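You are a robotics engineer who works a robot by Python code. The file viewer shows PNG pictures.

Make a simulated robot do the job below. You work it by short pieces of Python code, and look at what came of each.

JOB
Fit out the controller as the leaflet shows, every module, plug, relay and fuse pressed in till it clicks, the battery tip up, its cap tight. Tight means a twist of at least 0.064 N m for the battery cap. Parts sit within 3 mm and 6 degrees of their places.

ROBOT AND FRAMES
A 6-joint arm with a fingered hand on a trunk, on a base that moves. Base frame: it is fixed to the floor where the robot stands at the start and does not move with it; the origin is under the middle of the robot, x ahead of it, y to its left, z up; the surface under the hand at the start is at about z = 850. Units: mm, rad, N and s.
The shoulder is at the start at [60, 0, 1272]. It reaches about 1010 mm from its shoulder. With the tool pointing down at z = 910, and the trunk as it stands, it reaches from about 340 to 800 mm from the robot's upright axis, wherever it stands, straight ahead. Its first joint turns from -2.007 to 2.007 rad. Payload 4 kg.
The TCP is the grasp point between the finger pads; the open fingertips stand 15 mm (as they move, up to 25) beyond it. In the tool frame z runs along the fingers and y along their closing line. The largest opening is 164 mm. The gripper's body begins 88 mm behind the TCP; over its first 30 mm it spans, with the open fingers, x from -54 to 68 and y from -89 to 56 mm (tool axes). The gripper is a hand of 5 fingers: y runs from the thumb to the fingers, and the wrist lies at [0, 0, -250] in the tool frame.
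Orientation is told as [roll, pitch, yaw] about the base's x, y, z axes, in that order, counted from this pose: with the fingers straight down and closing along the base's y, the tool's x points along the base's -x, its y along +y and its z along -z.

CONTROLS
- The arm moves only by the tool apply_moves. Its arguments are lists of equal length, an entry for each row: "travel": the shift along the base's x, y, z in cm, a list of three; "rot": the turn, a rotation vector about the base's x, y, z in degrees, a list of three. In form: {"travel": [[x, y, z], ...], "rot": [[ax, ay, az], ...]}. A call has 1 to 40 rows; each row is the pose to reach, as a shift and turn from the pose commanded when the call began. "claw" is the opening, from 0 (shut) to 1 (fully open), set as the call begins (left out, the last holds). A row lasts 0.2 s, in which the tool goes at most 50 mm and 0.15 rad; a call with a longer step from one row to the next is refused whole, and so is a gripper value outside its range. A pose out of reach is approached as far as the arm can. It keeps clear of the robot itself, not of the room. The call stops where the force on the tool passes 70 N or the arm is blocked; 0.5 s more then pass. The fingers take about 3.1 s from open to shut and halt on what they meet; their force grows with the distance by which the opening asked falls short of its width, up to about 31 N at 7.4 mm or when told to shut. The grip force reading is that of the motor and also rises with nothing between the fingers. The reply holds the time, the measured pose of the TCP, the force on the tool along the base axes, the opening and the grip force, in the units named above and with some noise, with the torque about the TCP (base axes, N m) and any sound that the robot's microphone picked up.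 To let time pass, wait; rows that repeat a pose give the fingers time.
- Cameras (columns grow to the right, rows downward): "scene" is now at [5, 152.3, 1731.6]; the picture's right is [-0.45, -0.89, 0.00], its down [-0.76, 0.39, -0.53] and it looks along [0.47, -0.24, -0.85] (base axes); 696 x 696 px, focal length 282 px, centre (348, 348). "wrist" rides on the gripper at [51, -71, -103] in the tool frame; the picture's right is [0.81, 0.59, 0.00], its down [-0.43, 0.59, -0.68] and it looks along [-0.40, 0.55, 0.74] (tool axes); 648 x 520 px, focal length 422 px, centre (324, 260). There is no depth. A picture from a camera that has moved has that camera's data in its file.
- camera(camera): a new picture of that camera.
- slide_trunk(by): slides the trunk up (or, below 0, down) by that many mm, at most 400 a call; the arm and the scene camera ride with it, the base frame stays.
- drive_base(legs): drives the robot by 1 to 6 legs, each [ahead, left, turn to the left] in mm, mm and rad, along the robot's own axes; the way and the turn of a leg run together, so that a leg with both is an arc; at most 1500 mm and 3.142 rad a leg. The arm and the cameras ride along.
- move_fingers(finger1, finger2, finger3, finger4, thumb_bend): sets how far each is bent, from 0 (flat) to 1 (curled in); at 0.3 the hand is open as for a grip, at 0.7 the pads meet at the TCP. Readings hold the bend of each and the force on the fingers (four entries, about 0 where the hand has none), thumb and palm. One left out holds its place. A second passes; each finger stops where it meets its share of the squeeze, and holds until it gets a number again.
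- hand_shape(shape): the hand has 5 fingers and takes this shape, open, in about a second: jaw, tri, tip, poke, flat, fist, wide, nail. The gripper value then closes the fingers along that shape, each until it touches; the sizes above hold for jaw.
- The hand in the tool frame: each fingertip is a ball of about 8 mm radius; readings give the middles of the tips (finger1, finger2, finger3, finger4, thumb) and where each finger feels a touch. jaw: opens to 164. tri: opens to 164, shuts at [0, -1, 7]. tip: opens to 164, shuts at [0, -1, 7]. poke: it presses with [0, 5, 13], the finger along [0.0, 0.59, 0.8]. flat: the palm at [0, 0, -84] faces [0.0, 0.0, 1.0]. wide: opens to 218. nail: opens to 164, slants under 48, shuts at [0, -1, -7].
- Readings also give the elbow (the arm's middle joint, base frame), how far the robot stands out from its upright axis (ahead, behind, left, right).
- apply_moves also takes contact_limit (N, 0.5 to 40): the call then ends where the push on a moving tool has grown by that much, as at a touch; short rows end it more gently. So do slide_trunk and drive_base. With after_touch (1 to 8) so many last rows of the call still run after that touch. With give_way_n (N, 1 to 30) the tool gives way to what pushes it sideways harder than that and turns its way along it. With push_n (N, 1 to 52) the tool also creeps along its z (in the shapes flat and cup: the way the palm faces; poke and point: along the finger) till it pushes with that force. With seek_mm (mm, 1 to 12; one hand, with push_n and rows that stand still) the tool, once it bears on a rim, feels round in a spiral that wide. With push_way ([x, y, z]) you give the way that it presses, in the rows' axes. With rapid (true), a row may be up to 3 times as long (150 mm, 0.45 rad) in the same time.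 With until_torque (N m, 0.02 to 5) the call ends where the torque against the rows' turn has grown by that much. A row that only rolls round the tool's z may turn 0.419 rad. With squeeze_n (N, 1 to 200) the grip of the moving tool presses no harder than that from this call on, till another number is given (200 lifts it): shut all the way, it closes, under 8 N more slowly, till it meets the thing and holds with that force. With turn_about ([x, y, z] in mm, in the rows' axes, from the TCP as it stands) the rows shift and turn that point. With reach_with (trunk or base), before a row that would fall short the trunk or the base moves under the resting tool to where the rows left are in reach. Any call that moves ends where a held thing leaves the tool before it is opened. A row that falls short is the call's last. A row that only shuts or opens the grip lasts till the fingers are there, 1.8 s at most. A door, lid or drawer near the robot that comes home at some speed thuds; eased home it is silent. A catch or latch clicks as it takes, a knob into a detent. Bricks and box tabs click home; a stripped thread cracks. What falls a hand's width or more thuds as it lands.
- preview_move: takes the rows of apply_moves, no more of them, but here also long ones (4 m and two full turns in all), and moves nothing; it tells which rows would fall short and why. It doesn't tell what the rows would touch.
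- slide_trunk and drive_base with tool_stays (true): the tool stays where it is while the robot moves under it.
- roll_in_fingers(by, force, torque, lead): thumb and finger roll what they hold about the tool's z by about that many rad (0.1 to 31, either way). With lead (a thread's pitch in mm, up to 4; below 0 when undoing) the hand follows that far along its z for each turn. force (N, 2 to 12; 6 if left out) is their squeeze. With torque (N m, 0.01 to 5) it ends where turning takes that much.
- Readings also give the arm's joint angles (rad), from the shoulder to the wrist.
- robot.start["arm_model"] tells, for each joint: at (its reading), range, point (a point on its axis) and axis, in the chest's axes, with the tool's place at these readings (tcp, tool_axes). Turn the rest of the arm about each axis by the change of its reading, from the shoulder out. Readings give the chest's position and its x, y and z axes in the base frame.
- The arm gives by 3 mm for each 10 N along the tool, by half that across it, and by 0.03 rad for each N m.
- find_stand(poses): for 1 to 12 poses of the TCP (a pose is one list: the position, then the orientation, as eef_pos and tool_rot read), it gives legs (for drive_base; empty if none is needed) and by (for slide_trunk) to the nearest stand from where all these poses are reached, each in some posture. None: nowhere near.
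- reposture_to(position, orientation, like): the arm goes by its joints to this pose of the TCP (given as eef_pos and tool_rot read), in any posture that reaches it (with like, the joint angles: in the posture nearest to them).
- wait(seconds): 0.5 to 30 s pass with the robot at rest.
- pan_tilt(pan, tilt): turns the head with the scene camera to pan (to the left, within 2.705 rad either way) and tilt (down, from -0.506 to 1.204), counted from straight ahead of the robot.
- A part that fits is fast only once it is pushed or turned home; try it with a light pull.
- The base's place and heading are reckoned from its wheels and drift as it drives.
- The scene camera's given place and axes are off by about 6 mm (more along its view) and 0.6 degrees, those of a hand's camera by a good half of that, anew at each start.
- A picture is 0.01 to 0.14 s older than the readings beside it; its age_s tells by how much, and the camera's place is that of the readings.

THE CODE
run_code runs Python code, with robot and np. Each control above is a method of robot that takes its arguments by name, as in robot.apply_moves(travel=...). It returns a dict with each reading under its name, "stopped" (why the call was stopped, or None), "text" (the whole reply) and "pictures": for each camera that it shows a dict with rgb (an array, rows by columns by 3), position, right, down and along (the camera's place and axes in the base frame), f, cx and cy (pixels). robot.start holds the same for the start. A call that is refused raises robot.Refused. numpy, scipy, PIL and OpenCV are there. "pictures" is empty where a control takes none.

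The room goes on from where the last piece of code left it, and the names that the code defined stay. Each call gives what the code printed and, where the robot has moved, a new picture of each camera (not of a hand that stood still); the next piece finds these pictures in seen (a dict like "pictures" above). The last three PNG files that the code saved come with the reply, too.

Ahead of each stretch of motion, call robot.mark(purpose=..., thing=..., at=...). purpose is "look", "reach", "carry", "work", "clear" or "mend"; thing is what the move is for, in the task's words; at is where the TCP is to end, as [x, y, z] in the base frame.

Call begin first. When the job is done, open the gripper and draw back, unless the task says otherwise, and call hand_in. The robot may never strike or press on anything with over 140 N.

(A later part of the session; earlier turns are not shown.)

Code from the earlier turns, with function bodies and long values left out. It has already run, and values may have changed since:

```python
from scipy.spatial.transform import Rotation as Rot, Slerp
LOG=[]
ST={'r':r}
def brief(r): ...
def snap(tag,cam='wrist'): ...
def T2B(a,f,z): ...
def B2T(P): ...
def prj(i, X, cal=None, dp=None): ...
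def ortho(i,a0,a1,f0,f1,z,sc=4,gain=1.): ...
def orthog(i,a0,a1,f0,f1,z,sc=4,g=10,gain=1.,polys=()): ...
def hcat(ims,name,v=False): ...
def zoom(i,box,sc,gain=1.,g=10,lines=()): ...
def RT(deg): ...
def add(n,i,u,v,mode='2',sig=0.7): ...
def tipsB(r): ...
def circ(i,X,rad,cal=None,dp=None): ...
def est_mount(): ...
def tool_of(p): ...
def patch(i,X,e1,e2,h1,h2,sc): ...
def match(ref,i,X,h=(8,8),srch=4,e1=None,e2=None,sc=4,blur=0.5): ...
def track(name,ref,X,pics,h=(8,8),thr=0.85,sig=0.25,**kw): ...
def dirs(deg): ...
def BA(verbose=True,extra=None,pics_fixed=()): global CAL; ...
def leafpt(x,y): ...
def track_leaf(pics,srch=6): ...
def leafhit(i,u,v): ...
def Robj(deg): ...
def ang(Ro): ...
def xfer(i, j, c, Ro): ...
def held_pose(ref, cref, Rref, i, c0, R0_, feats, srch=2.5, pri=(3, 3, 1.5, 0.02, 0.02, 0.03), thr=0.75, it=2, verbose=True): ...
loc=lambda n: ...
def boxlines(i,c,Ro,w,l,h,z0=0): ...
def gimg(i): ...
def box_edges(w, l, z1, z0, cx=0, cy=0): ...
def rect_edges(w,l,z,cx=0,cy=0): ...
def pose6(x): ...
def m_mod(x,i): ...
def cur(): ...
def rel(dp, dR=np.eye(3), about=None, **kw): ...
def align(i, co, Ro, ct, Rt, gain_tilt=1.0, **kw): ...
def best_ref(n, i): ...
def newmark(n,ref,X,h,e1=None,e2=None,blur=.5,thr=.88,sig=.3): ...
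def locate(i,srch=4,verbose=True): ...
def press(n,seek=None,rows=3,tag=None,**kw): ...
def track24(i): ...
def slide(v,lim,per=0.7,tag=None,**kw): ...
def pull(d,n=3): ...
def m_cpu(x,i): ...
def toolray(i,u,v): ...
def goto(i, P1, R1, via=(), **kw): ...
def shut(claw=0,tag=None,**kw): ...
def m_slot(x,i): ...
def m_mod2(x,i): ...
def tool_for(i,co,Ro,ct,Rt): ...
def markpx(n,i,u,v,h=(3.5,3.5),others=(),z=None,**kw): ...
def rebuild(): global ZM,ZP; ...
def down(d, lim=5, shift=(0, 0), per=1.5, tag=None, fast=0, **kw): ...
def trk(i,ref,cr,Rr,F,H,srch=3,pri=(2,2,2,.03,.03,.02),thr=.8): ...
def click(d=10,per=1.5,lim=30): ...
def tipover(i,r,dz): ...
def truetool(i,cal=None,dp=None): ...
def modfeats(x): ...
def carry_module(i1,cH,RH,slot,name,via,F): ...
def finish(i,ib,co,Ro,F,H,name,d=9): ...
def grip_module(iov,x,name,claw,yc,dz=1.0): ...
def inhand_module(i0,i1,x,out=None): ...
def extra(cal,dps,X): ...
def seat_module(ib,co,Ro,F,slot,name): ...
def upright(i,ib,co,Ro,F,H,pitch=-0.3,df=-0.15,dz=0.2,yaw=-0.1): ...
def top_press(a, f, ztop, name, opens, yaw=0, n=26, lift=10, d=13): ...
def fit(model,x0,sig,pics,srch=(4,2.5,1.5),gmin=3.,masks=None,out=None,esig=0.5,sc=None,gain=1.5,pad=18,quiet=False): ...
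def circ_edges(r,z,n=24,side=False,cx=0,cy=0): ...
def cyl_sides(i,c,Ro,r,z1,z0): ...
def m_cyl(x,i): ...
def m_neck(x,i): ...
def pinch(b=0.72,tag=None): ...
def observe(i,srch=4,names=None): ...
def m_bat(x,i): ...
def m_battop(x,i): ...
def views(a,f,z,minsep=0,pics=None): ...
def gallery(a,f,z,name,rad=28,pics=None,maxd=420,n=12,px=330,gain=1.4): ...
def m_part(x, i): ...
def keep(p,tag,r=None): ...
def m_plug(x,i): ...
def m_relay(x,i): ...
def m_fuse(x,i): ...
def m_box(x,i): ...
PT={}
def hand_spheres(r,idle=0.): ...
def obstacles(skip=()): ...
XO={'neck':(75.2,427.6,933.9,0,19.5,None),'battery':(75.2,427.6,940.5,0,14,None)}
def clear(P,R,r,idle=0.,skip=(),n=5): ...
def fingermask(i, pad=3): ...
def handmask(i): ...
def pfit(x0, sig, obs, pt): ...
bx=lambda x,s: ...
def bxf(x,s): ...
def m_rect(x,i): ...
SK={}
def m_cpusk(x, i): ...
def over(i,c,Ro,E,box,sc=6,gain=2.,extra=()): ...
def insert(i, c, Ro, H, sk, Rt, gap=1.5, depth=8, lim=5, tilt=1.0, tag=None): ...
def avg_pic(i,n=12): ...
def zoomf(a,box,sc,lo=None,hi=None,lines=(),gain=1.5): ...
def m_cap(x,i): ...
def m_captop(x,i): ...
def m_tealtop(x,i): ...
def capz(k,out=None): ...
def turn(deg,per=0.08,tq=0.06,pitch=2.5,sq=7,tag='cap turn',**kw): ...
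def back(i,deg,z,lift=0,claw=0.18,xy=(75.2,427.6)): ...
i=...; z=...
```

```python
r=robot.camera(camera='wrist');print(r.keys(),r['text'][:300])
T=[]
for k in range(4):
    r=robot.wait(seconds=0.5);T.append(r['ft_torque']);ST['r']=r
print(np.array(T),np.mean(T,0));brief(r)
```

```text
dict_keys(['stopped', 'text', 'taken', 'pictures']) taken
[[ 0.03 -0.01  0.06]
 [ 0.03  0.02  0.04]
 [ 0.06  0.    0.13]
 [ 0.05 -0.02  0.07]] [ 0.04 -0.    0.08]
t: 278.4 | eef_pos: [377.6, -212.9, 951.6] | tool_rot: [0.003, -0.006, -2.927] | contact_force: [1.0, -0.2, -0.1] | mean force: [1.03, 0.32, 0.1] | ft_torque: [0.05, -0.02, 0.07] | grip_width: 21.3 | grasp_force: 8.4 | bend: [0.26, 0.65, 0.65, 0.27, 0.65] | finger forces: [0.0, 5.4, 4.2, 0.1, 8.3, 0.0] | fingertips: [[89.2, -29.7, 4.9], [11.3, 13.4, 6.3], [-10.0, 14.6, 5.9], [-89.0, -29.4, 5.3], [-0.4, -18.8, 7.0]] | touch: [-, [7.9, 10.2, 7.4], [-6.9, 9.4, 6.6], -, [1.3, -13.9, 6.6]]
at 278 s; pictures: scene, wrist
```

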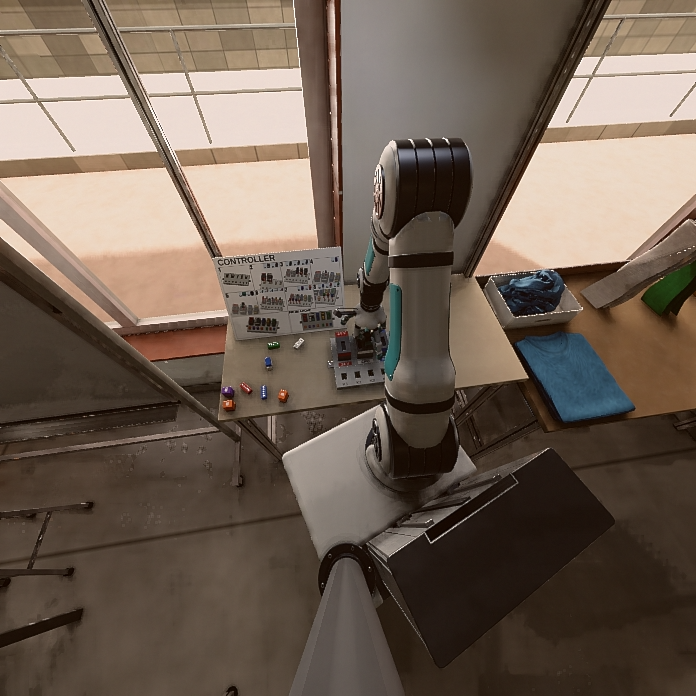

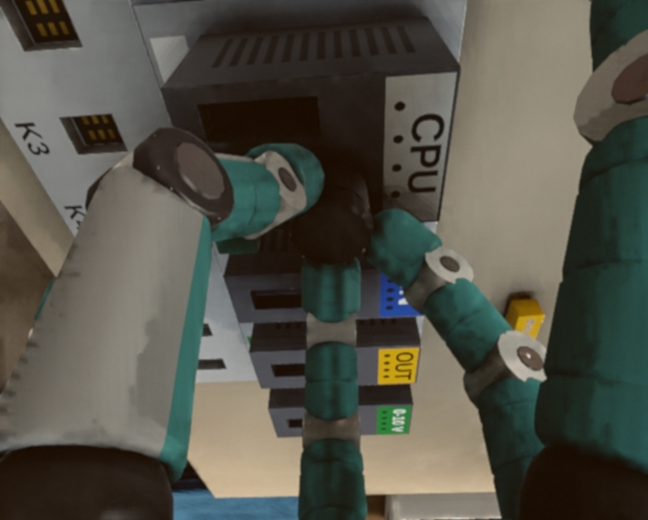

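```python
r=robot.apply_moves(travel=[[0,0,0]]*3,rot=[[0,0,-.5],[0,0,-1],[0,0,-1.5]]);ST['r']=r;brief(r);T=[r['ft_torque']]
for k in range(4):
    r=robot.wait(seconds=0.5);T.append(r['ft_torque']);ST['r']=r
print(np.array(T)[:,2],np.mean(T,0));brief(r)
```

```text
t: 279.2 | eef_pos: [377.6, -213.0, 951.6] | tool_rot: [0.002, -0.009, -2.958] | contact_force: [2.0, 1.0, 0.2] | ft_torque: [0.02, -0.01, 0.07] | grip_width: 21.3 | grasp_force: 7.7 | bend: [0.26, 0.65, 0.65, 0.27, 0.65] | finger forces: [0.0, 5.4, 4.0, 0.0, 8.3, 0.1] | fingertips: [[89.2, -29.7, 4.9], [11.3, 13.4, 6.3], [-10.0, 14.6, 5.9], [-89.0, -29.4, 5.3], [-0.4, -18.8, 7.0]] | touch: [-, [7.6, 10.1, 6.9], [-6.8, 9.8, 6.2], -, [0.9, -14.1, 6.9]] | joints allow a turn about the tool's z of: [1.92, -4.014]
[0.07 0.12 0.09 0.08 0.13] [ 0.01 -0.02  0.1 ]
t: 281.2 | eef_pos: [377.6, -213.0, 951.6] | tool_rot: [0.002, -0.007, -2.956] | contact_force: [1.3, 1.3, -0.3] | mean force: [1.59, 0.89, 0.16] | ft_torque: [0.0, -0.01, 0.13] | grip_width: 21.7 | grasp_force: 8.6 | bend: [0.26, 0.65, 0.66, 0.27, 0.64] | finger forces: [0.0, 5.0, 4.2, 0.0, 8.3, 0.1] | fingertips: [[89.2, -29.7, 4.9], [11.3, 13.4, 6.3], [-10.6, 14.5, 6.5], [-89.0, -29.4, 5.3], [0.2, -19.4, 6.6]] | touch: [-, [7.8, 10.0, 7.1], [-7.0, 9.8, 6.1], -, [0.9, -14.2, 6.2]]
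at 281 s; pictures: scene, wrist
```

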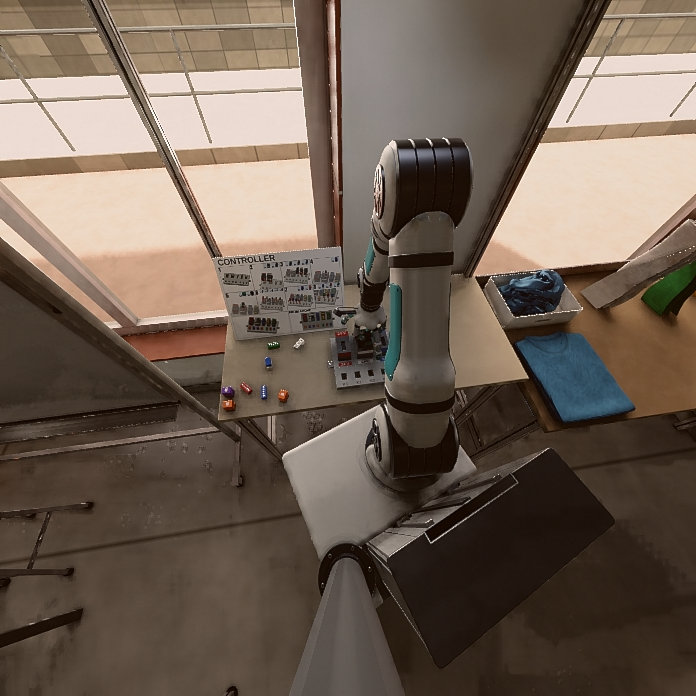

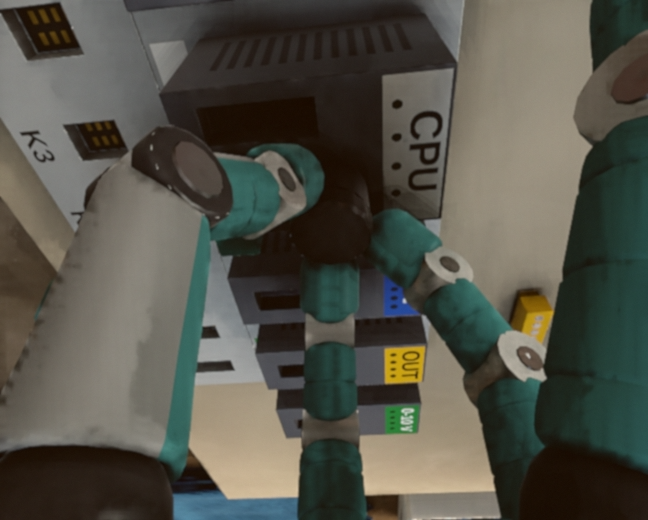

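```python
PD=[16.2,40.5,14.6,7.47,2.9,1.0];S7=[3,3,.7,.01,.01,6,.3,.3,.5,.05,.1,.3]
ims=[]
for n,x0,pics in (('white plug',[-170,472,872.7,0,0,-42],[93,108,113,6]),('green plug',[-254,484,872.7,0,0,96],[37,93,6,108]),('yellow plug',[239.2,552.3,872.8,0,0,90],[83,104,107,103])):
    PT[n],im=fit(m_plug,x0+PD,S7,pics,srch=(6,4,2.5,1.5),out='',sc=3.5);ims.append(im);print(n,PT[n])
hcat(ims,'a.png',v=True)
ims=[]
for n,a,f in (('red',-8.6,406.6),('blue',130.7,406.7),('yellow',187.5,406.7),('green',248.3,406.9)):
    pics=[v[0] for v in sorted(views(a,f,927,pics=list(range(79,127))+[24,25]*(n=='red')+[54]*(n=='blue')),key=lambda v:v[2])]
    pics=[k for k in pics if not handmask(k)[int(prj(k,T2B(a,f,927))[1]),int(prj(k,T2B(a,f,927))[0])]][:6]
    SK[n],im=fit(m_rect,[a,f,927.1,0,0,0,12.4,36.2],[1.5,1.5,.3,.01,.01,.5,.3,.3],pics,gmin=2,gain=2.2,out='',sc=1.6);print(n,pics,SK[n]);ims.append(im)
hcat([hcat(ims[:2],None),hcat(ims[2:],None)],'b.png',v=True)
```

```text
fit [-165.05  475.32  872.34    0.      0.    -42.44   17.27   40.59   14.46    7.47    2.79    0.94] sd [0.11 0.1  0.13 0.01 0.01 0.34] n 322 in 0.90
white plug [-165.05  475.32  872.34    0.      0.    -42.44   17.27   40.59   14.46    7.47    2.79    0.94]
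fit [-256.37  483.46  871.53    0.      0.     95.27   15.81   40.77   16.2     7.49    2.98    1.48] sd [0.11 0.1  0.15 0.01 0.01 0.32] n 397 in 0.89
green plug [-256.37  483.46  871.53    0.      0.     95.27   15.81   40.77   16.2     7.49    2.98    1.48]
fit [238.73 553.46 871.32   0.     0.    91.86  16.69  41.27  14.31   7.45   2.82   1.39] sd [0.05 0.03 0.07 0.01 0.01 0.13] n 526 in 0.88
yellow plug [238.73 553.46 871.32   0.     0.    91.86  16.69  41.27  14.31   7.45   2.82   1.39]
Traceback (most recent call last):
  File "code130", line 9, in <module>
    pics=[k for k in pics if not handmask(k)[int(prj(k,T2B(a,f,927))[1]),int(prj(k,T2B(a,f,927))[0])]][:6]
                                 ~~~~~~~~~~~^^^^^^^^^^^^^^^^^^^^^^^^^^^^^^^^^^^^^^^^^^^^^^^^^^^^^^^^^
TypeError: 'NoneType' object is not subscriptable
at 281 s; pictures: a.png
```

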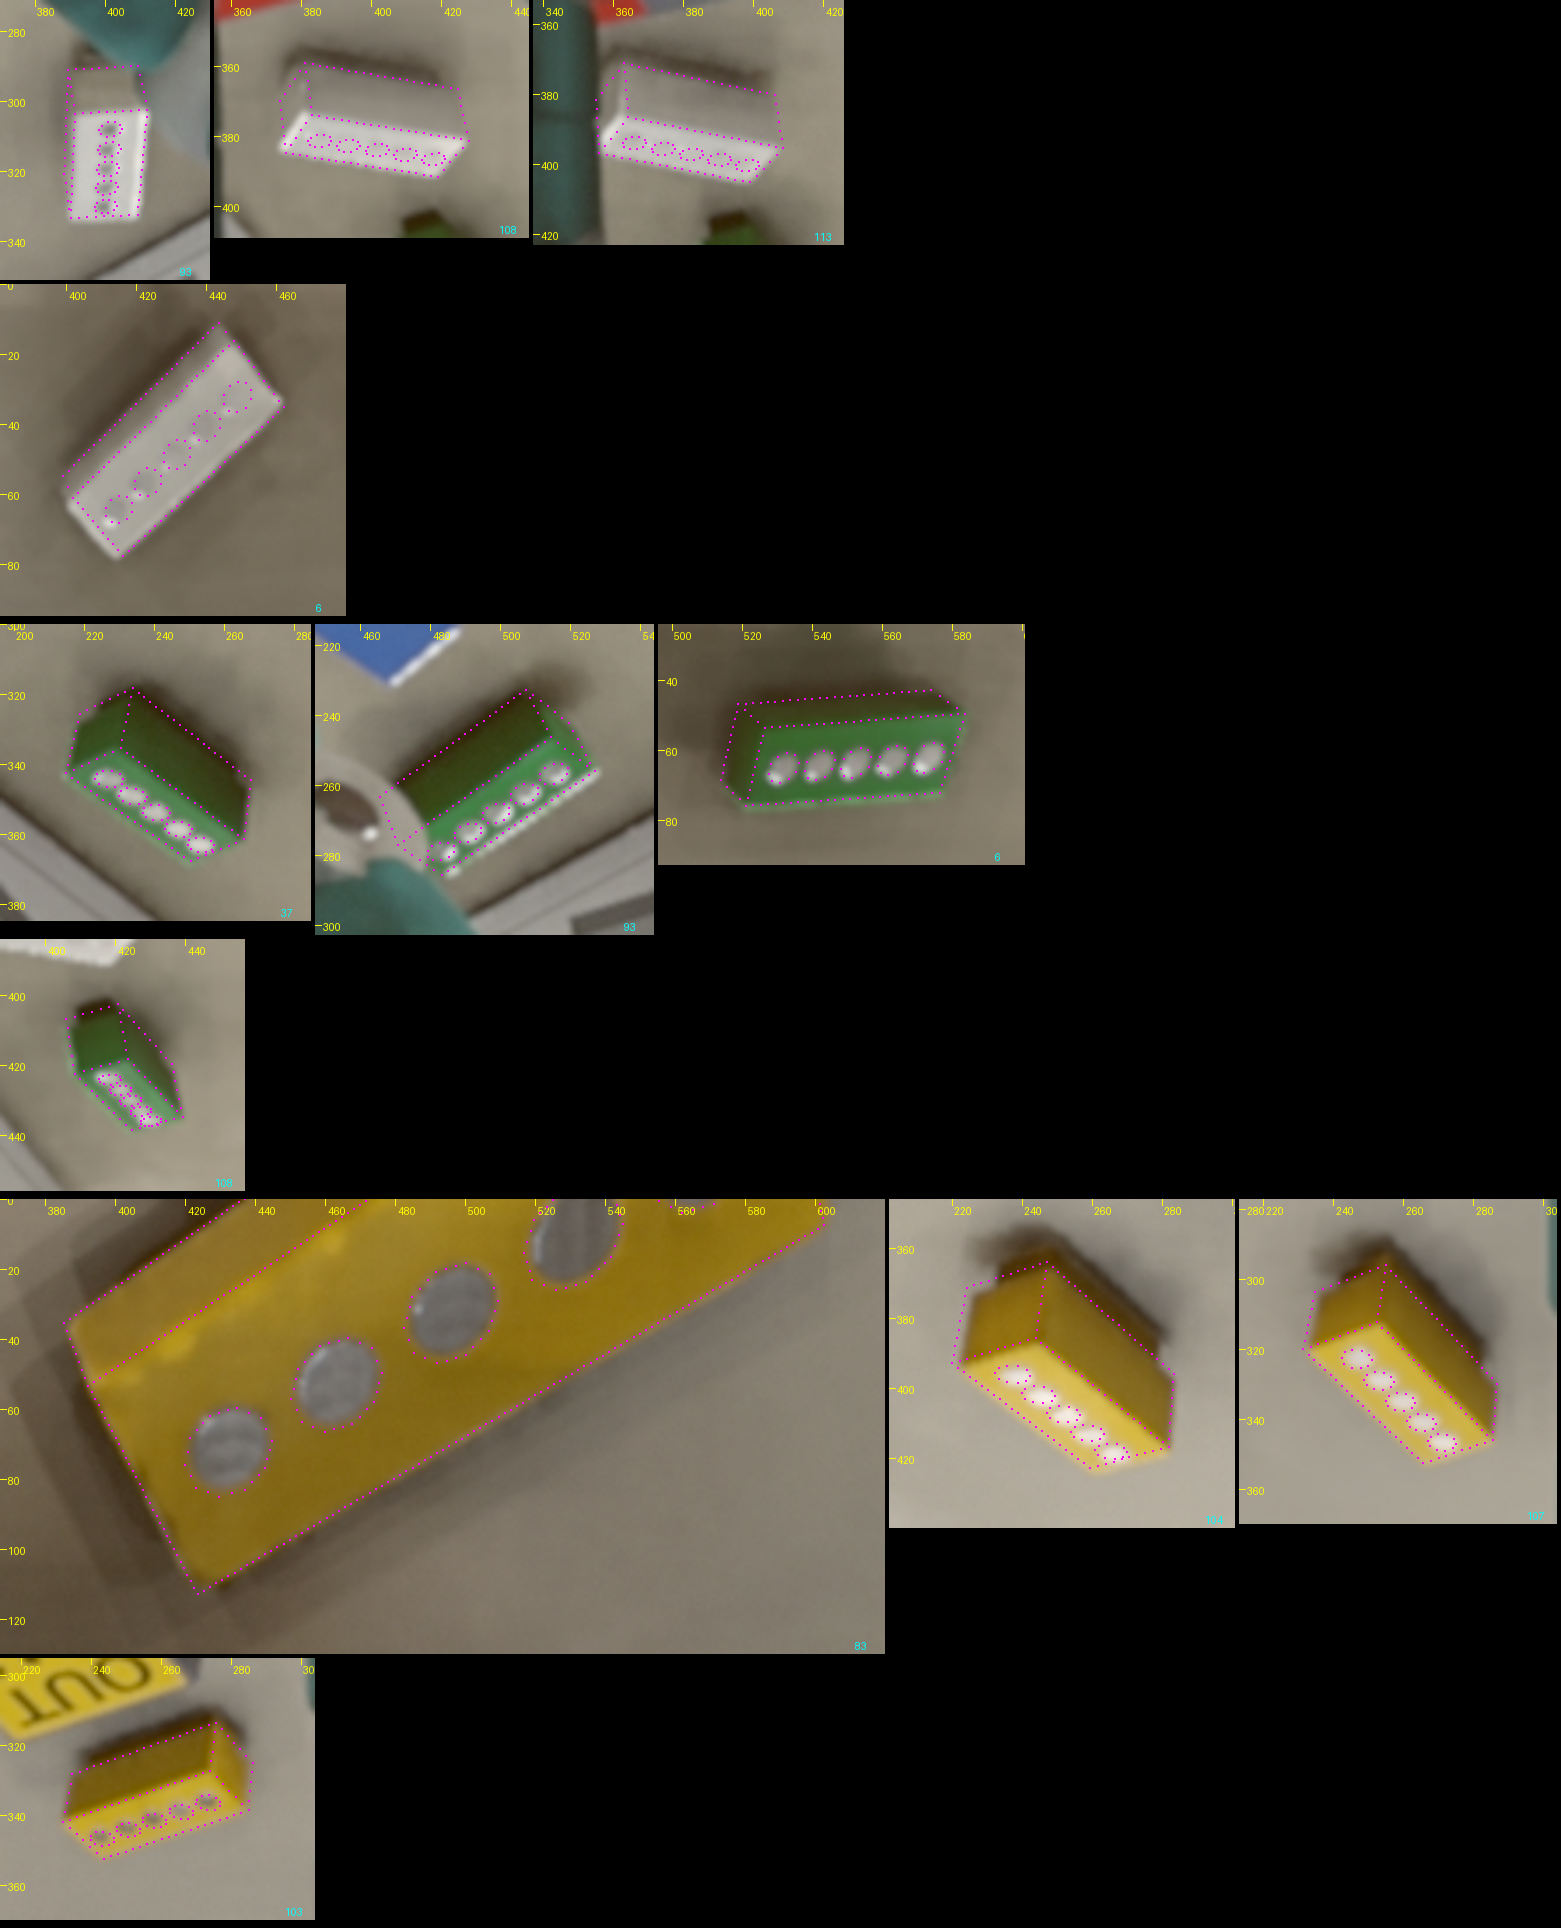

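```python
for k in (37,94,95,103,108): LOG[k]['nomask']=False
ims=[]
for n,a,f in (('red',-8.6,406.6),('blue',130.7,406.7),('yellow',187.5,406.7),('green',248.3,406.9)):
    pics=[v[0] for v in sorted(views(a,f,927,pics=[80,86,91,93,98,99,103,107,108,110,111,113,126]+[24,25]*(n=='red')+[50,51]*(n=='xx')+[79]*(n=='green')),key=lambda v:v[2])]
    pics=[k for k in pics if not handmask(k)[int(prj(k,T2B(a,f,927))[1]),int(prj(k,T2B(a,f,927))[0])]][:6]
    SK[n],im=fit(m_rect,[a,f,927.1,0,0,0,12.4,36.2],[1.5,1.5,.3,.01,.01,.5,.3,.3],pics,gmin=2,gain=2.2,out='',sc=1.6);print(n,pics,SK[n]);ims.append(im)
hcat([hcat(ims[:2],None),hcat(ims[2:],None)],'b.png',v=True)
XO.pop('neck');XO.pop('battery');XO['cap']=(75.2,427.6,950,0,25.2,None)
for below in (2.5,3.5,4.5):
  for df in (-2,0,1,2,3):
    P=T2B(47.1,407.8+df,927.1+14.5-below+6.8)+RT(0)[:,1]*1.2
    print(below,df,clear(P,RT(0),15.5,n=3),clear(P,RT(0),19.5,n=2))
```

```text
fit [ -8.86 408.   927.     0.     0.    -0.44  12.27  36.4 ] sd [0.02 0.03 0.05 0.01 0.01 0.1 ] n 479 in 0.93
red [24, 25, 91, 99, 98, 111] [ -8.86 408.   927.     0.     0.    -0.44  12.27  36.4 ]
fit [129.82 407.4  926.58   0.     0.     0.14  12.36  36.58] sd [0.04 0.05 0.07 0.01 0.01 0.17] n 241 in 0.91
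blue [110, 111, 99, 98, 126, 91] [129.82 407.4  926.58   0.     0.     0.14  12.36  36.58]
fit [186.94 407.63 926.88   0.     0.     0.1   12.52  36.32] sd [0.07 0.09 0.11 0.01 0.01 0.22] n 165 in 0.86
yellow [80, 103, 99, 98, 126, 91] [186.94 407.63 926.88   0.     0.     0.1   12.52  36.32]
fit [247.9  407.64 926.59   0.     0.    -0.28  12.61  36.51] sd [0.09 0.07 0.12 0.01 0.01 0.18] n 137 in 0.96
green [79, 80, 103, 99, 98, 126] [247.9  407.64 926.59   0.     0.    -0.28  12.61  36.51]
2.5 -2 [(-5.3, 'teal', -90), (0.3, 'cap', -90), (3.5, 'CPU', 54)] [(-5.3, 'teal', -90), (0.1, 'cap', -90)]
2.5 0 [(-3.3, 'teal', -90), (-1.7, 'cap', -90), (3.5, 'CPU', 54)] [(-3.3, 'teal', -90), (-1.9, 'cap', -90)]
2.5 1 [(-2.7, 'cap', -90), (-2.3, 'teal', -90), (3.5, 'CPU', 126)] [(-2.9, 'cap', -90), (-2.3, 'teal', -90)]
2.5 2 [(-3.6, 'cap', -90), (-1.3, 'teal', -90), (3.5, 'CPU', 54)] [(-3.9, 'cap', -90), (-1.3, 'teal', -90)]
2.5 3 [(-4.6, 'cap', -90), (-0.3, 'teal', -90), (3.5, 'CPU', 54)] [(-4.9, 'cap', -90), (-0.3, 'teal', -90)]
3.5 -2 [(-5.3, 'teal', -90), (0.2, 'cap', -90), (2.5, 'CPU', 54)] [(-5.4, 'teal', -90), (0.1, 'cap', -90)]
3.5 0 [(-3.4, 'teal', -90), (-1.8, 'cap', -90), (2.5, 'CPU', 54)] [(-3.4, 'teal', -90), (-1.9, 'cap', -90)]
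3.5 1 [(-2.8, 'cap', -90), (-2.4, 'teal', -90), (2.5, 'CPU', 126)] [(-2.9, 'cap', -90), (-2.4, 'teal', -90)]
3.5 2 [(-3.7, 'cap', -90), (-1.4, 'teal', -90), (2.5, 'CPU', 126)] [(-3.9, 'cap', -90), (-1.4, 'teal', -90)]
3.5 3 [(-4.6, 'cap', -90), (-0.4, 'teal', -90), (2.5, 'CPU', 54)] [(-4.9, 'cap', -90), (-0.4, 'teal', -90)]
4.5 -2 [(-5.5, 'teal', -90), (0.0, 'cap', -90), (1.5, 'CPU', 54)] [(-5.5, 'teal', -90), (0.1, 'cap', -90)]
4.5 0 [(-3.5, 'teal', -90), (-2.0, 'cap', -90), (1.5, 'CPU', 54)] [(-3.5, 'teal', -90), (-1.9, 'cap', -90)]
4.5 1 [(-3.0, 'cap', -90), (-2.5, 'teal', -90), (1.5, 'CPU', 126)] [(-2.9, 'cap', -90), (-2.5, 'teal', -90)]
4.5 2 [(-4.0, 'cap', -90), (-1.5, 'teal', -90), (1.5, 'CPU', 54)] [(-3.9, 'cap', -90), (-1.5, 'teal', -90)]
4.5 3 [(-4.9, 'cap', -90), (-0.5, 'teal', -90), (1.5, 'CPU', 54)] [(-4.9, 'cap', -90), (-0.5, 'teal', -90)]
at 281 s; pictures: b.png
```

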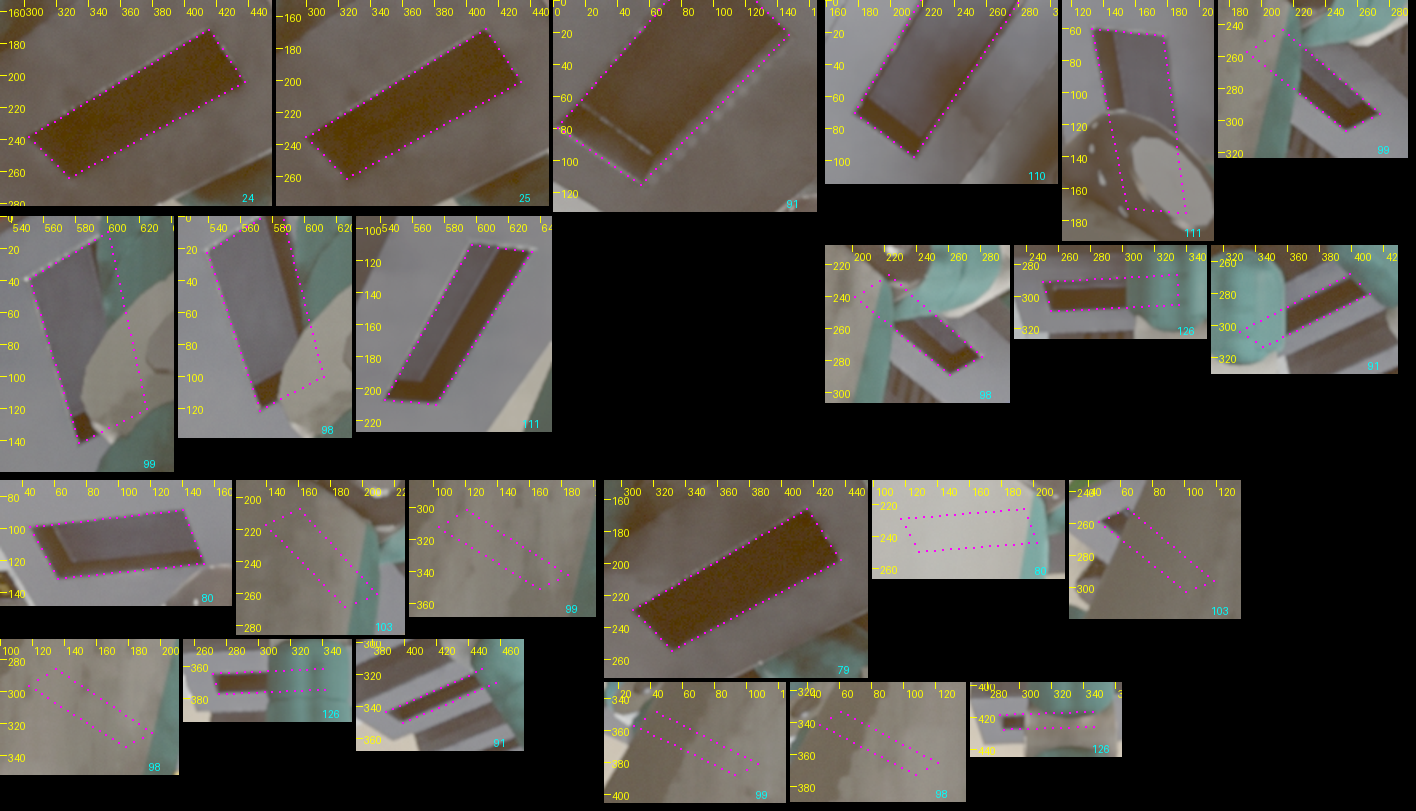

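```python
robot.mark(purpose='clear',thing='battery cap',at=list(T2B(75,428,985)))
i=shut(0.18,tag='cap released');locate(i);P,R=truetool(i)
x=PT['white plug'];Rg=RT(x[5]-72);OFFW=np.array([-8.6,-2.8,0]);Pg=T2B(x[0],x[1],872.4-4.7+6.8)-Rg@OFFW
print(B2T(Pg),clear(Pg,Rg,34.5))
Ps=T2B(47.1,407.8,927+14.5-4.7+6.8)-RT(-72)@OFFW;print(clear(Ps,RT(-72),29),clear(Ps,RT(-72),33,1))
robot.mark(purpose='reach',thing='white plug',at=list(Pg))
i=goto(i,T2B(50,432,987),RT(-146),via=[(P+[0,0,22],R)],tag='off cap',step=25);locate(i)
zoomf(avg_pic(i,6),(200,40,420,260),4.5,hi=90).save('b.png')
```

```text
t: 282.7 | eef_pos: [379.0, -211.5, 951.8] | tool_rot: [0.004, -0.009, -2.959] | contact_force: [0.4, -0.1, 0.4] | mean force: [0.3, 0.19, -0.08] | ft_torque: [0.03, 0.0, 0.0] | grip_width: 29.5 | grasp_force: 0.1 | bend: [0.11, 0.63, 0.63, 0.14, 0.63] | finger forces: [0.0, 0.0, 0.0, 0.0, 0.0, 0.0] | fingertips: [[106.2, -34.9, -5.5], [13.1, 18.8, 7.8], [-12.8, 18.8, 5.9], [-103.7, -34.0, -4.4], [0.6, -23.4, 6.8]] | joints allow a turn about the tool's z of: [1.92, -4.014]
pic 127 cap released
located 127 marks 11 plate 11 med 0.42 max 4.48 [-0.35  0.63  0.16] [ 2.22 -0.84 -1.42]
[-171.72  481.43  874.5 ] [(4.0, 'white plug', -90), (8.6, 'table', 54), (9.0, 'green plug', 190), (29.5, 'plate', -10), (44.7, '24V', -10)]
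[(1.0, '24V', 54), (1.0, 'CPU', 126), (8.0, 'cap', 126), (10.9, 'teal', -90), (20.0, 'IN', -10)] [(1.0, '24V', 54), (1.0, 'CPU', 126), (1.9, 'IN', -10), (8.2, 'cap', 126), (12.1, 'teal', -90)]
t: 284.0 | eef_pos: [390.4, -189.6, 985.8] | tool_rot: [0.005, 0.001, -2.88] | contact_force: [-0.2, 0.5, 0.1] | ft_torque: [0.0, -0.03, 0.03] | grip_width: 29.5 | grasp_force: 0.1 | bend: [0.05, 0.63, 0.63, 0.0, 0.63] | finger forces: [0.1, 0.0, 0.1, 0.0, 0.0, 0.0] | fingertips: [[109.0, -34.9, -7.3], [13.1, 18.8, 7.8], [-12.8, 18.8, 5.9], [-113.0, -37.0, -11.3], [0.6, -23.4, 6.8]] | joints allow a turn about the tool's z of: [1.92, -4.014]
pic 128 off cap
located 128 marks 15 plate 15 med 0.58 max 4.98 [-0.51 -0.07  0.53] [-0.06 -1.06  0.14]
at 284 s; pictures: scene, wrist, b.png
```

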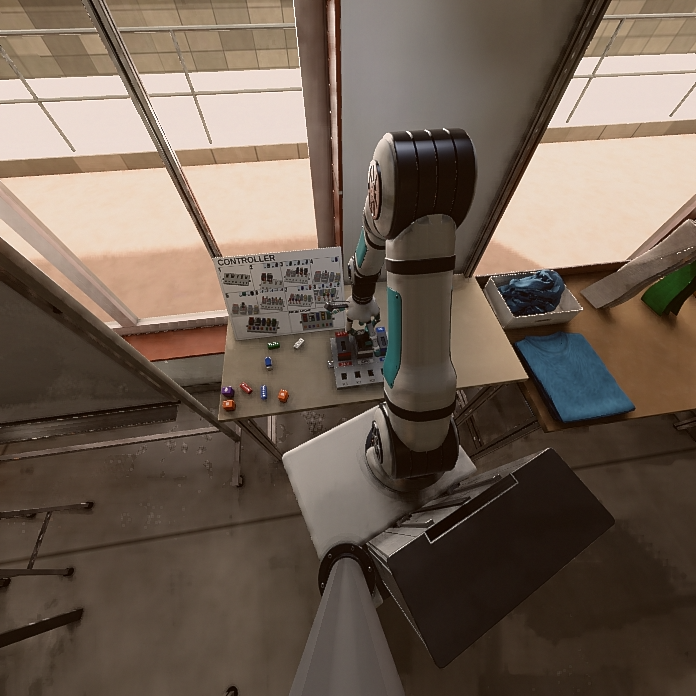

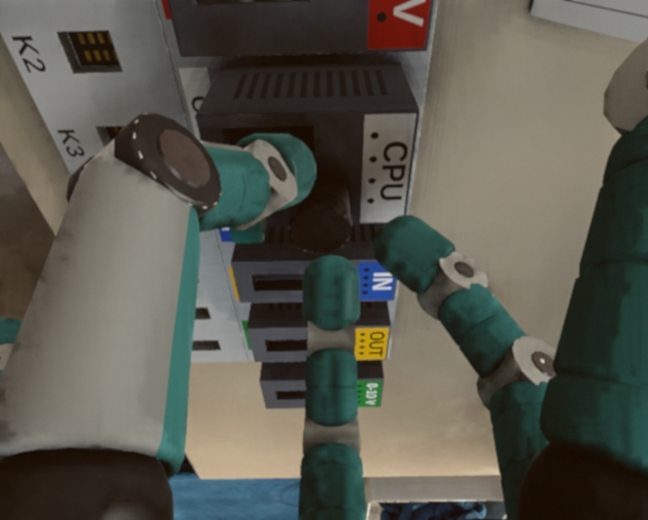

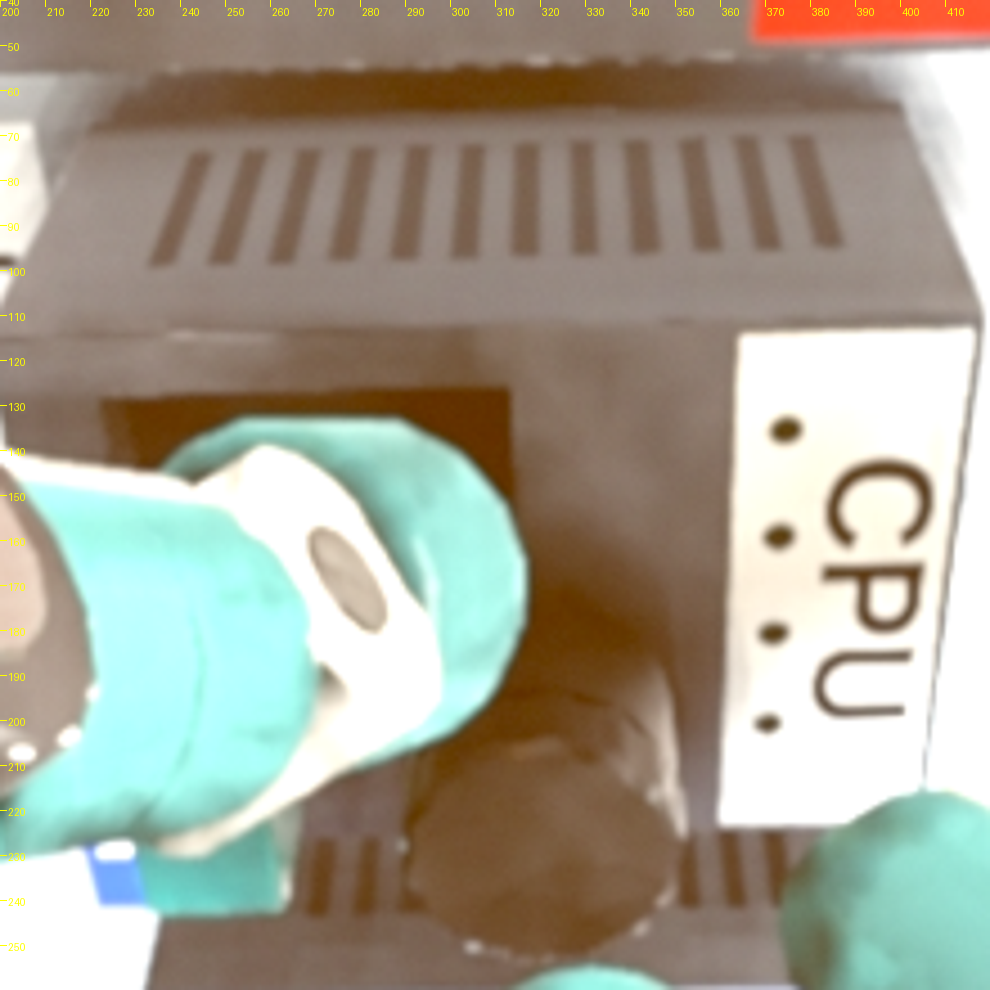

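```python
i=goto(128,Pg+[0,0,24],Rg,via=[(T2B(-110,465,985),RT(-122)),(Pg+T2B(6,-1,70),Rg)],tag='over white',claw=0.323);locate(i)
xw=fit(m_plug,[*PT['white plug'][:6],*PD],[2,2,.5,.01,.01,3,.4,.3,.5,.03,.1,.3],[i],srch=(6,4,2.5,1.5),gmin=2,out='a.png',gain=1);print(xw,B2T(truetool(i)[0]))
```

```text
t: 286.4 | eef_pos: [509.3, 3.5, 898.2] | tool_rot: [-0.007, 0.0, -2.341] | contact_force: [-0.3, 0.1, 0.0] | ft_torque: [0.0, 0.0, 0.01] | grip_width: 53.3 | grasp_force: 0.0 | bend: [0.05, 0.57, 0.57, 0.0, 0.57] | finger forces: [0.1, 0.0, 0.0, 0.0, 0.0, 0.0] | fingertips: [[109.0, -34.9, -7.3], [21.1, 27.9, 7.3], [-20.0, 28.6, 5.5], [-113.0, -37.0, -11.3], [-0.3, -34.6, 6.9]] | joints allow a turn about the tool's z of: [2.094, -3.84]
pic 129 over white
located 129 marks 6 plate 0 med 0.52 max 1.52 [ 0.77 -0.27  0.04] [-0.39 -1.35  0.29]
fit [-164.86  475.75  872.71    0.      0.    -41.97   16.7    40.81   14.81    7.47    2.82    0.85] sd [0.27 0.15 0.44 0.01 0.01 0.21] n 145 in 0.85
[-164.86  475.75  872.71    0.      0.    -41.97   16.7    40.81   14.81    7.47    2.82    0.85] [-171.59  481.12  898.7 ]
at 286 s; pictures: scene, wrist, a.png
```

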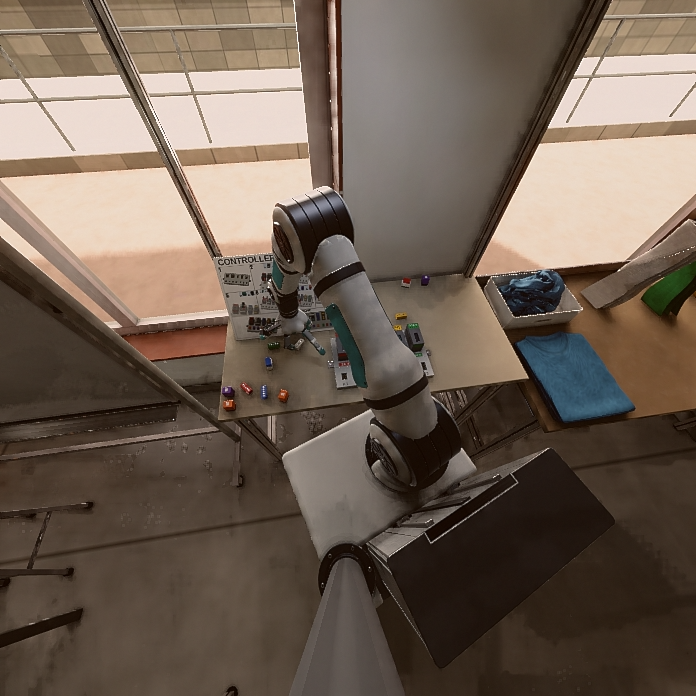

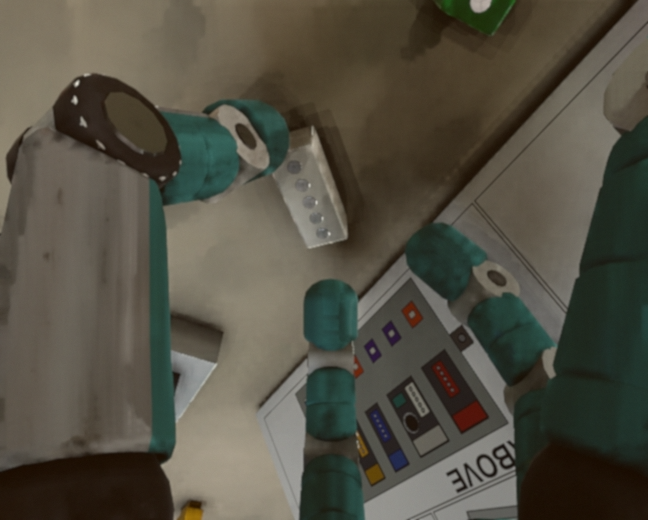

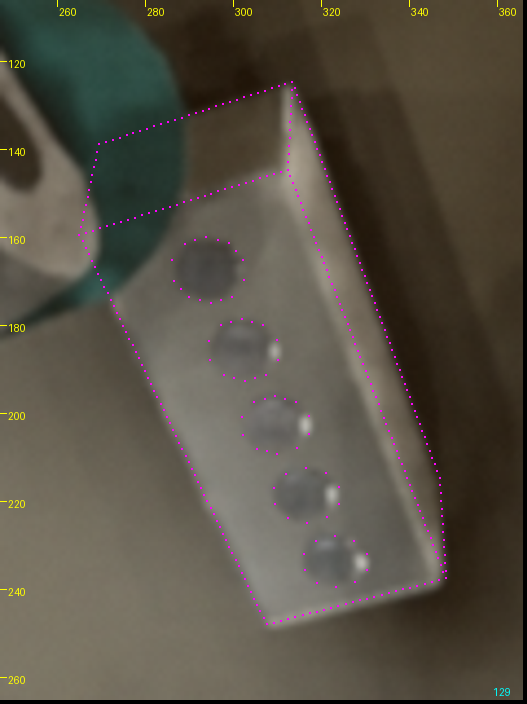

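```python
PD=[16.5,40.7,14.7,7.47,2.85,0.95]
Rg=RT(xw[5]-72);OFFW=np.array([-8.2,-2.7,0]);Pg=T2B(xw[0],xw[1],872.5-4.5+6.8)-Rg@OFFW
i=goto(129,Pg,Rg,tag='white down',step=5,contact_limit=3)
if not ST['r']['stopped'] and 'stopped' not in ST['r']['text']:
    shut(0.213,squeeze_n=14)
    r=robot.move_fingers(finger1=0,finger4=0,finger2=0.58);ST['r']=r;brief(r)
    i=snap('white held');locate(i)
    xh=fit(m_plug,[*xw[:6],*PD],[2,2,.5,3,3,3,.2,.2,.3,.02,.05,.1],[i],srch=(6,4,2.5,1.5),gmin=2,out='a.png',gain=1);print(xh,B2T(truetool(i)[0]))
```

```text
t: 288.4 | eef_pos: [509.7, 3.2, 873.3] | tool_rot: [0.002, -0.003, -2.323] | contact_force: [-0.2, 0.9, 0.5] | ft_torque: [-0.01, 0.0, 0.03] | grip_width: 53.3 | grasp_force: 0.1 | bend: [0.05, 0.57, 0.57, 0.0, 0.57] | finger forces: [0.0, 0.0, 0.0, 0.0, 0.0, 0.0] | fingertips: [[109.0, -34.9, -7.3], [21.1, 27.9, 7.3], [-20.0, 28.6, 5.5], [-113.0, -37.0, -11.3], [-0.3, -34.6, 6.9]] | joints allow a turn about the tool's z of: [2.094, -3.84]
pic 130 white down
t: 289.5 | eef_pos: [509.7, 3.2, 873.2] | tool_rot: [0.002, -0.003, -2.323] | contact_force: [-0.1, 0.6, -0.3] | mean force: [-0.01, 0.16, 0.31] | ft_torque: [-0.01, 0.0, 0.0] | grip_width: 40.1 | grasp_force: 13.5 | bend: [0.1, 0.65, 0.59, 0.09, 0.6] | finger forces: [0.0, 0.0, 8.1, 0.0, 8.0, 0.0] | fingertips: [[108.6, -35.0, -7.4], [12.7, 17.7, 3.2], [-16.7, 25.2, 7.3], [-109.2, -35.7, -8.1], [0.5, -24.6, 5.3]] | touch: [-, -, [-14.0, 19.6, 6.0], -, [-1.8, -19.9, 6.5]] | joints allow a turn about the tool's z of: [2.094, -3.84]
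t: 290.5 | eef_pos: [509.4, 2.9, 873.4] | tool_rot: [0.002, -0.003, -2.323] | contact_force: [0.2, 0.1, 0.3] | mean force: [0.26, 0.02, 0.07] | ft_torque: [-0.01, 0.0, 0.0] | grip_width: 97.7 | grasp_force: 9.9 | bend: [0.04, 0.59, 0.6, 0.03, 0.61] | finger forces: [0.0, 0.0, 9.9, 0.0, 10.0, 0.0] | fingertips: [[110.6, -36.1, -9.7], [18.5, 25.3, 5.9], [-16.1, 27.2, 6.4], [-110.3, -36.7, -11.6], [0.5, -24.6, 5.3]] | touch: [-, -, [-14.1, 20.8, 5.7], -, [-2.8, -20.0, 5.9]]
pic 131 white held
located 131 marks 3 plate 0 med 0.89 max 1.31 [-0.17 -0.   -0.36] [0.03 0.41 0.27]
fit [-165.8   476.37  873.2     2.04    0.98  -39.33   16.85   40.75   14.76    7.47    2.85    0.95] sd [0.31 0.17 0.41 0.59 0.43 0.26] n 123 in 0.85
[-165.8   476.37  873.2     2.04    0.98  -39.33   16.85   40.75   14.76    7.47    2.85    0.95] [-170.79  480.84  874.1 ]
at 291 s; pictures: scene, wrist, a.png
```

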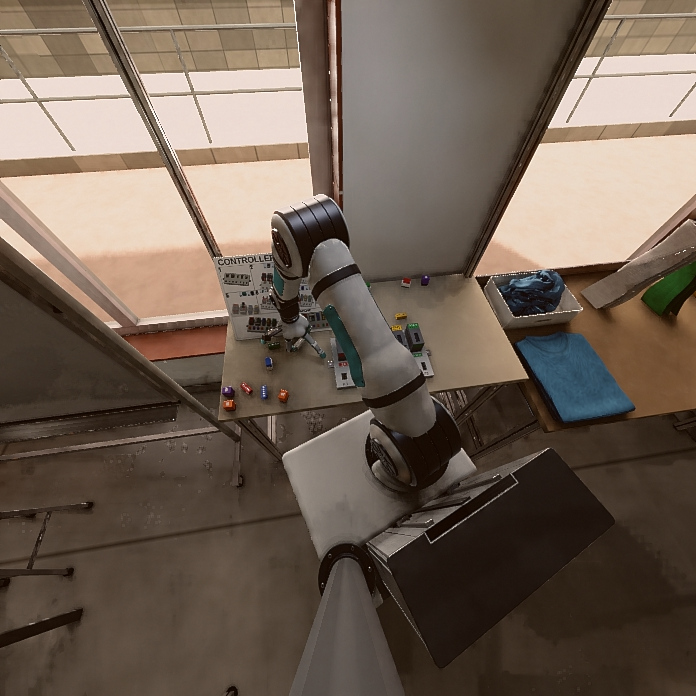

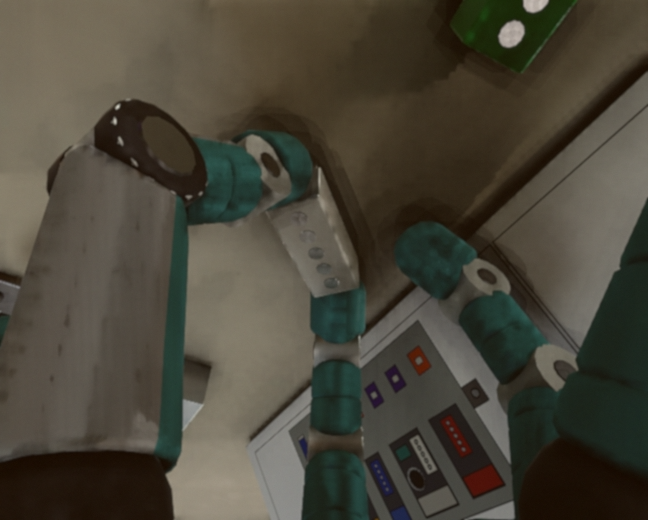

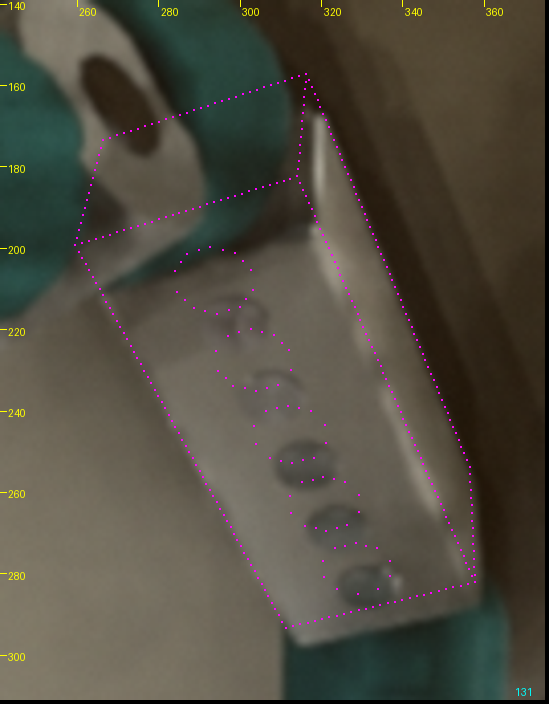

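```python
def plugpt(x,s):
    if s[0]=='s': return np.array([0,s[1]*x[9],x[11]])
    return bx(x,s)
ob=[(131,(-1,-1,0),318.5,195),(131,(-1,1,0),358.5,287),(131,(1,1,0),315,297.5),(131,(1,-1,0),265,211),(131,(-1,-1,1),319.5,167)]+[(131,('s',k-2),u,v) for k,(u,v) in enumerate([(299,217.5),(307.5,236),(316,253),(323.5,268),(331,282.5)])]
x1=pfit([*xw[:6],*PD],[4,4,2,8,8,5,.2,.2,.3,.02,.05,.1],ob,plugpt);print(x1)
xh=fit(m_plug,x1,[1,1,1,3,3,3,.2,.2,.3,.02,.05,.1],[131],srch=(2.5,1.5),gmin=2,out='a.png',gain=1)
c,Ro=pose6(xh);P,R=truetool(131);print((c-P)@R,np.degrees(Rot.from_matrix(Robj(xh[5]).T@Ro).as_rotvec()))
```

```text
pfit res [-0.1 -0.4  0.3 -0.7 -0.7 -0.8  0.6 -0.9 -0.3  0.1 -0.6  0.7  0.1  0.3  0.   0.1  0.4  0.8  0.3  0.9]
[-162.87  479.31  872.19   -0.75    0.72  -39.99   16.53   40.7    14.72    7.47    2.85    0.83]
fit [-163.63  478.93  873.14   -0.81    0.91  -39.78   16.85   40.81   14.8     7.46    2.83    0.82] sd [0.41 0.22 0.54 0.55 0.38 0.22] n 147 in 0.93
[-7.33  1.13  0.97] [-0.81  0.91  0.01]
at 291 s; pictures: a.png
```

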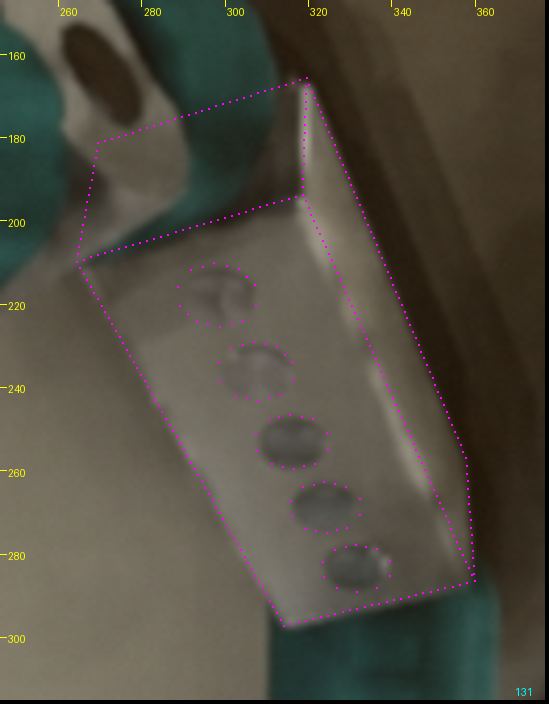

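```python
HP=22.2
xh=fit(m_plug,[*x1[:2],872.5,*x1[3:]],[1,1,.15,2,2,3,.2,.2,.3,.02,.05,.1],[131],srch=(2.5,1.5),gmin=2)
c,Ro=pose6(xh);P,R=truetool(131);HELD=(131,xh.copy())
Pt,Rt=tool_for(131,c,Ro,T2B(*SK['white'][:2],927+HP+8),Robj(-0.2))
print(clear(Pt,Rt,29))
robot.mark(purpose='carry',thing='white plug',at=list(Pt-[0,0,15]))
i=goto(131,Pt,Rt,via=[(P+T2B(0,-3,35),R),(T2B(-130,462,968),RT(-104)),(Pt+T2B(-25,5,18),Rt),(Pt+[0,0,8],Rt)],tag='white over');locate(i)
def inhand(i,model,sig,ref=None,srch=(4,2.5,1.5),out='a.png',gain=1.3,gmin=2,masks=None):
    j,x=ref or HELD;c,Ro=xfer(j,i,*pose6(x));x0=[*B2T(c),*ang(Ro),*x[6:]]
    xx=fit(model,x0,sig,[i],srch=srch,gmin=gmin,out=out,gain=gain,masks=masks,quiet=True);print('rigid',np.round(x0[:6],2),'\nfit  ',xx[:6]);return xx
SP=[1,1,.25,3,3,2,.05,.05,.1,.01,.03,.05]
xi=inhand(i,m_plug,SP);c,Ro=pose6(xi);print('foot',B2T(c-Ro[:,2]*HP))
zoomf(avg_pic(i,6),(240,100,420,320),4.5,hi=120).save('b.png')
```

```text
fit [-163.09  479.28  872.54   -1.42    0.94  -39.94   16.98   40.68   14.83    7.47    2.84    0.79] sd [0.13 0.1  0.15 0.47 0.39 0.22] n 152 in 0.86
[(4.5, 'cap', 126), (13.6, 'teal', -90), (15.8, 'CPU', -90), (16.3, '24V', 54), (36.8, 'IN', -10)]
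t: 292.8 | eef_pos: [368.7, -173.0, 958.3] | tool_rot: [0.019, -0.015, -1.63] | contact_force: [0.1, -0.5, -0.4] | ft_torque: [-0.01, 0.01, 0.0] | grip_width: 97.6 | grasp_force: 9.6 | bend: [0.03, 0.59, 0.6, 0.03, 0.61] | finger forces: [0.1, 0.0, 9.7, 0.1, 9.8, 0.0] | fingertips: [[110.6, -36.1, -9.7], [18.5, 25.3, 5.9], [-16.1, 27.2, 6.4], [-110.3, -36.7, -11.6], [0.5, -24.6, 5.3]] | touch: [-, -, [-13.4, 20.1, 5.8], -, [-2.0, -19.2, 5.2]] | joints allow a turn about the tool's z of: [3.142, -2.793]
pic 132 white over
located 132 marks 13 plate 12 med 0.41 max 1.43 [-0.69  0.29 -1.2 ] [-0.84  0.29 -1.15]
rigid [ 47.56 409.41 956.7   -0.38   0.45  -0.28] 
fit   [ 48.11 409.11 956.83   0.51   3.76  -0.23]
foot [ 46.66 409.32 934.68]
at 293 s; pictures: scene, wrist, a.png, b.png
```

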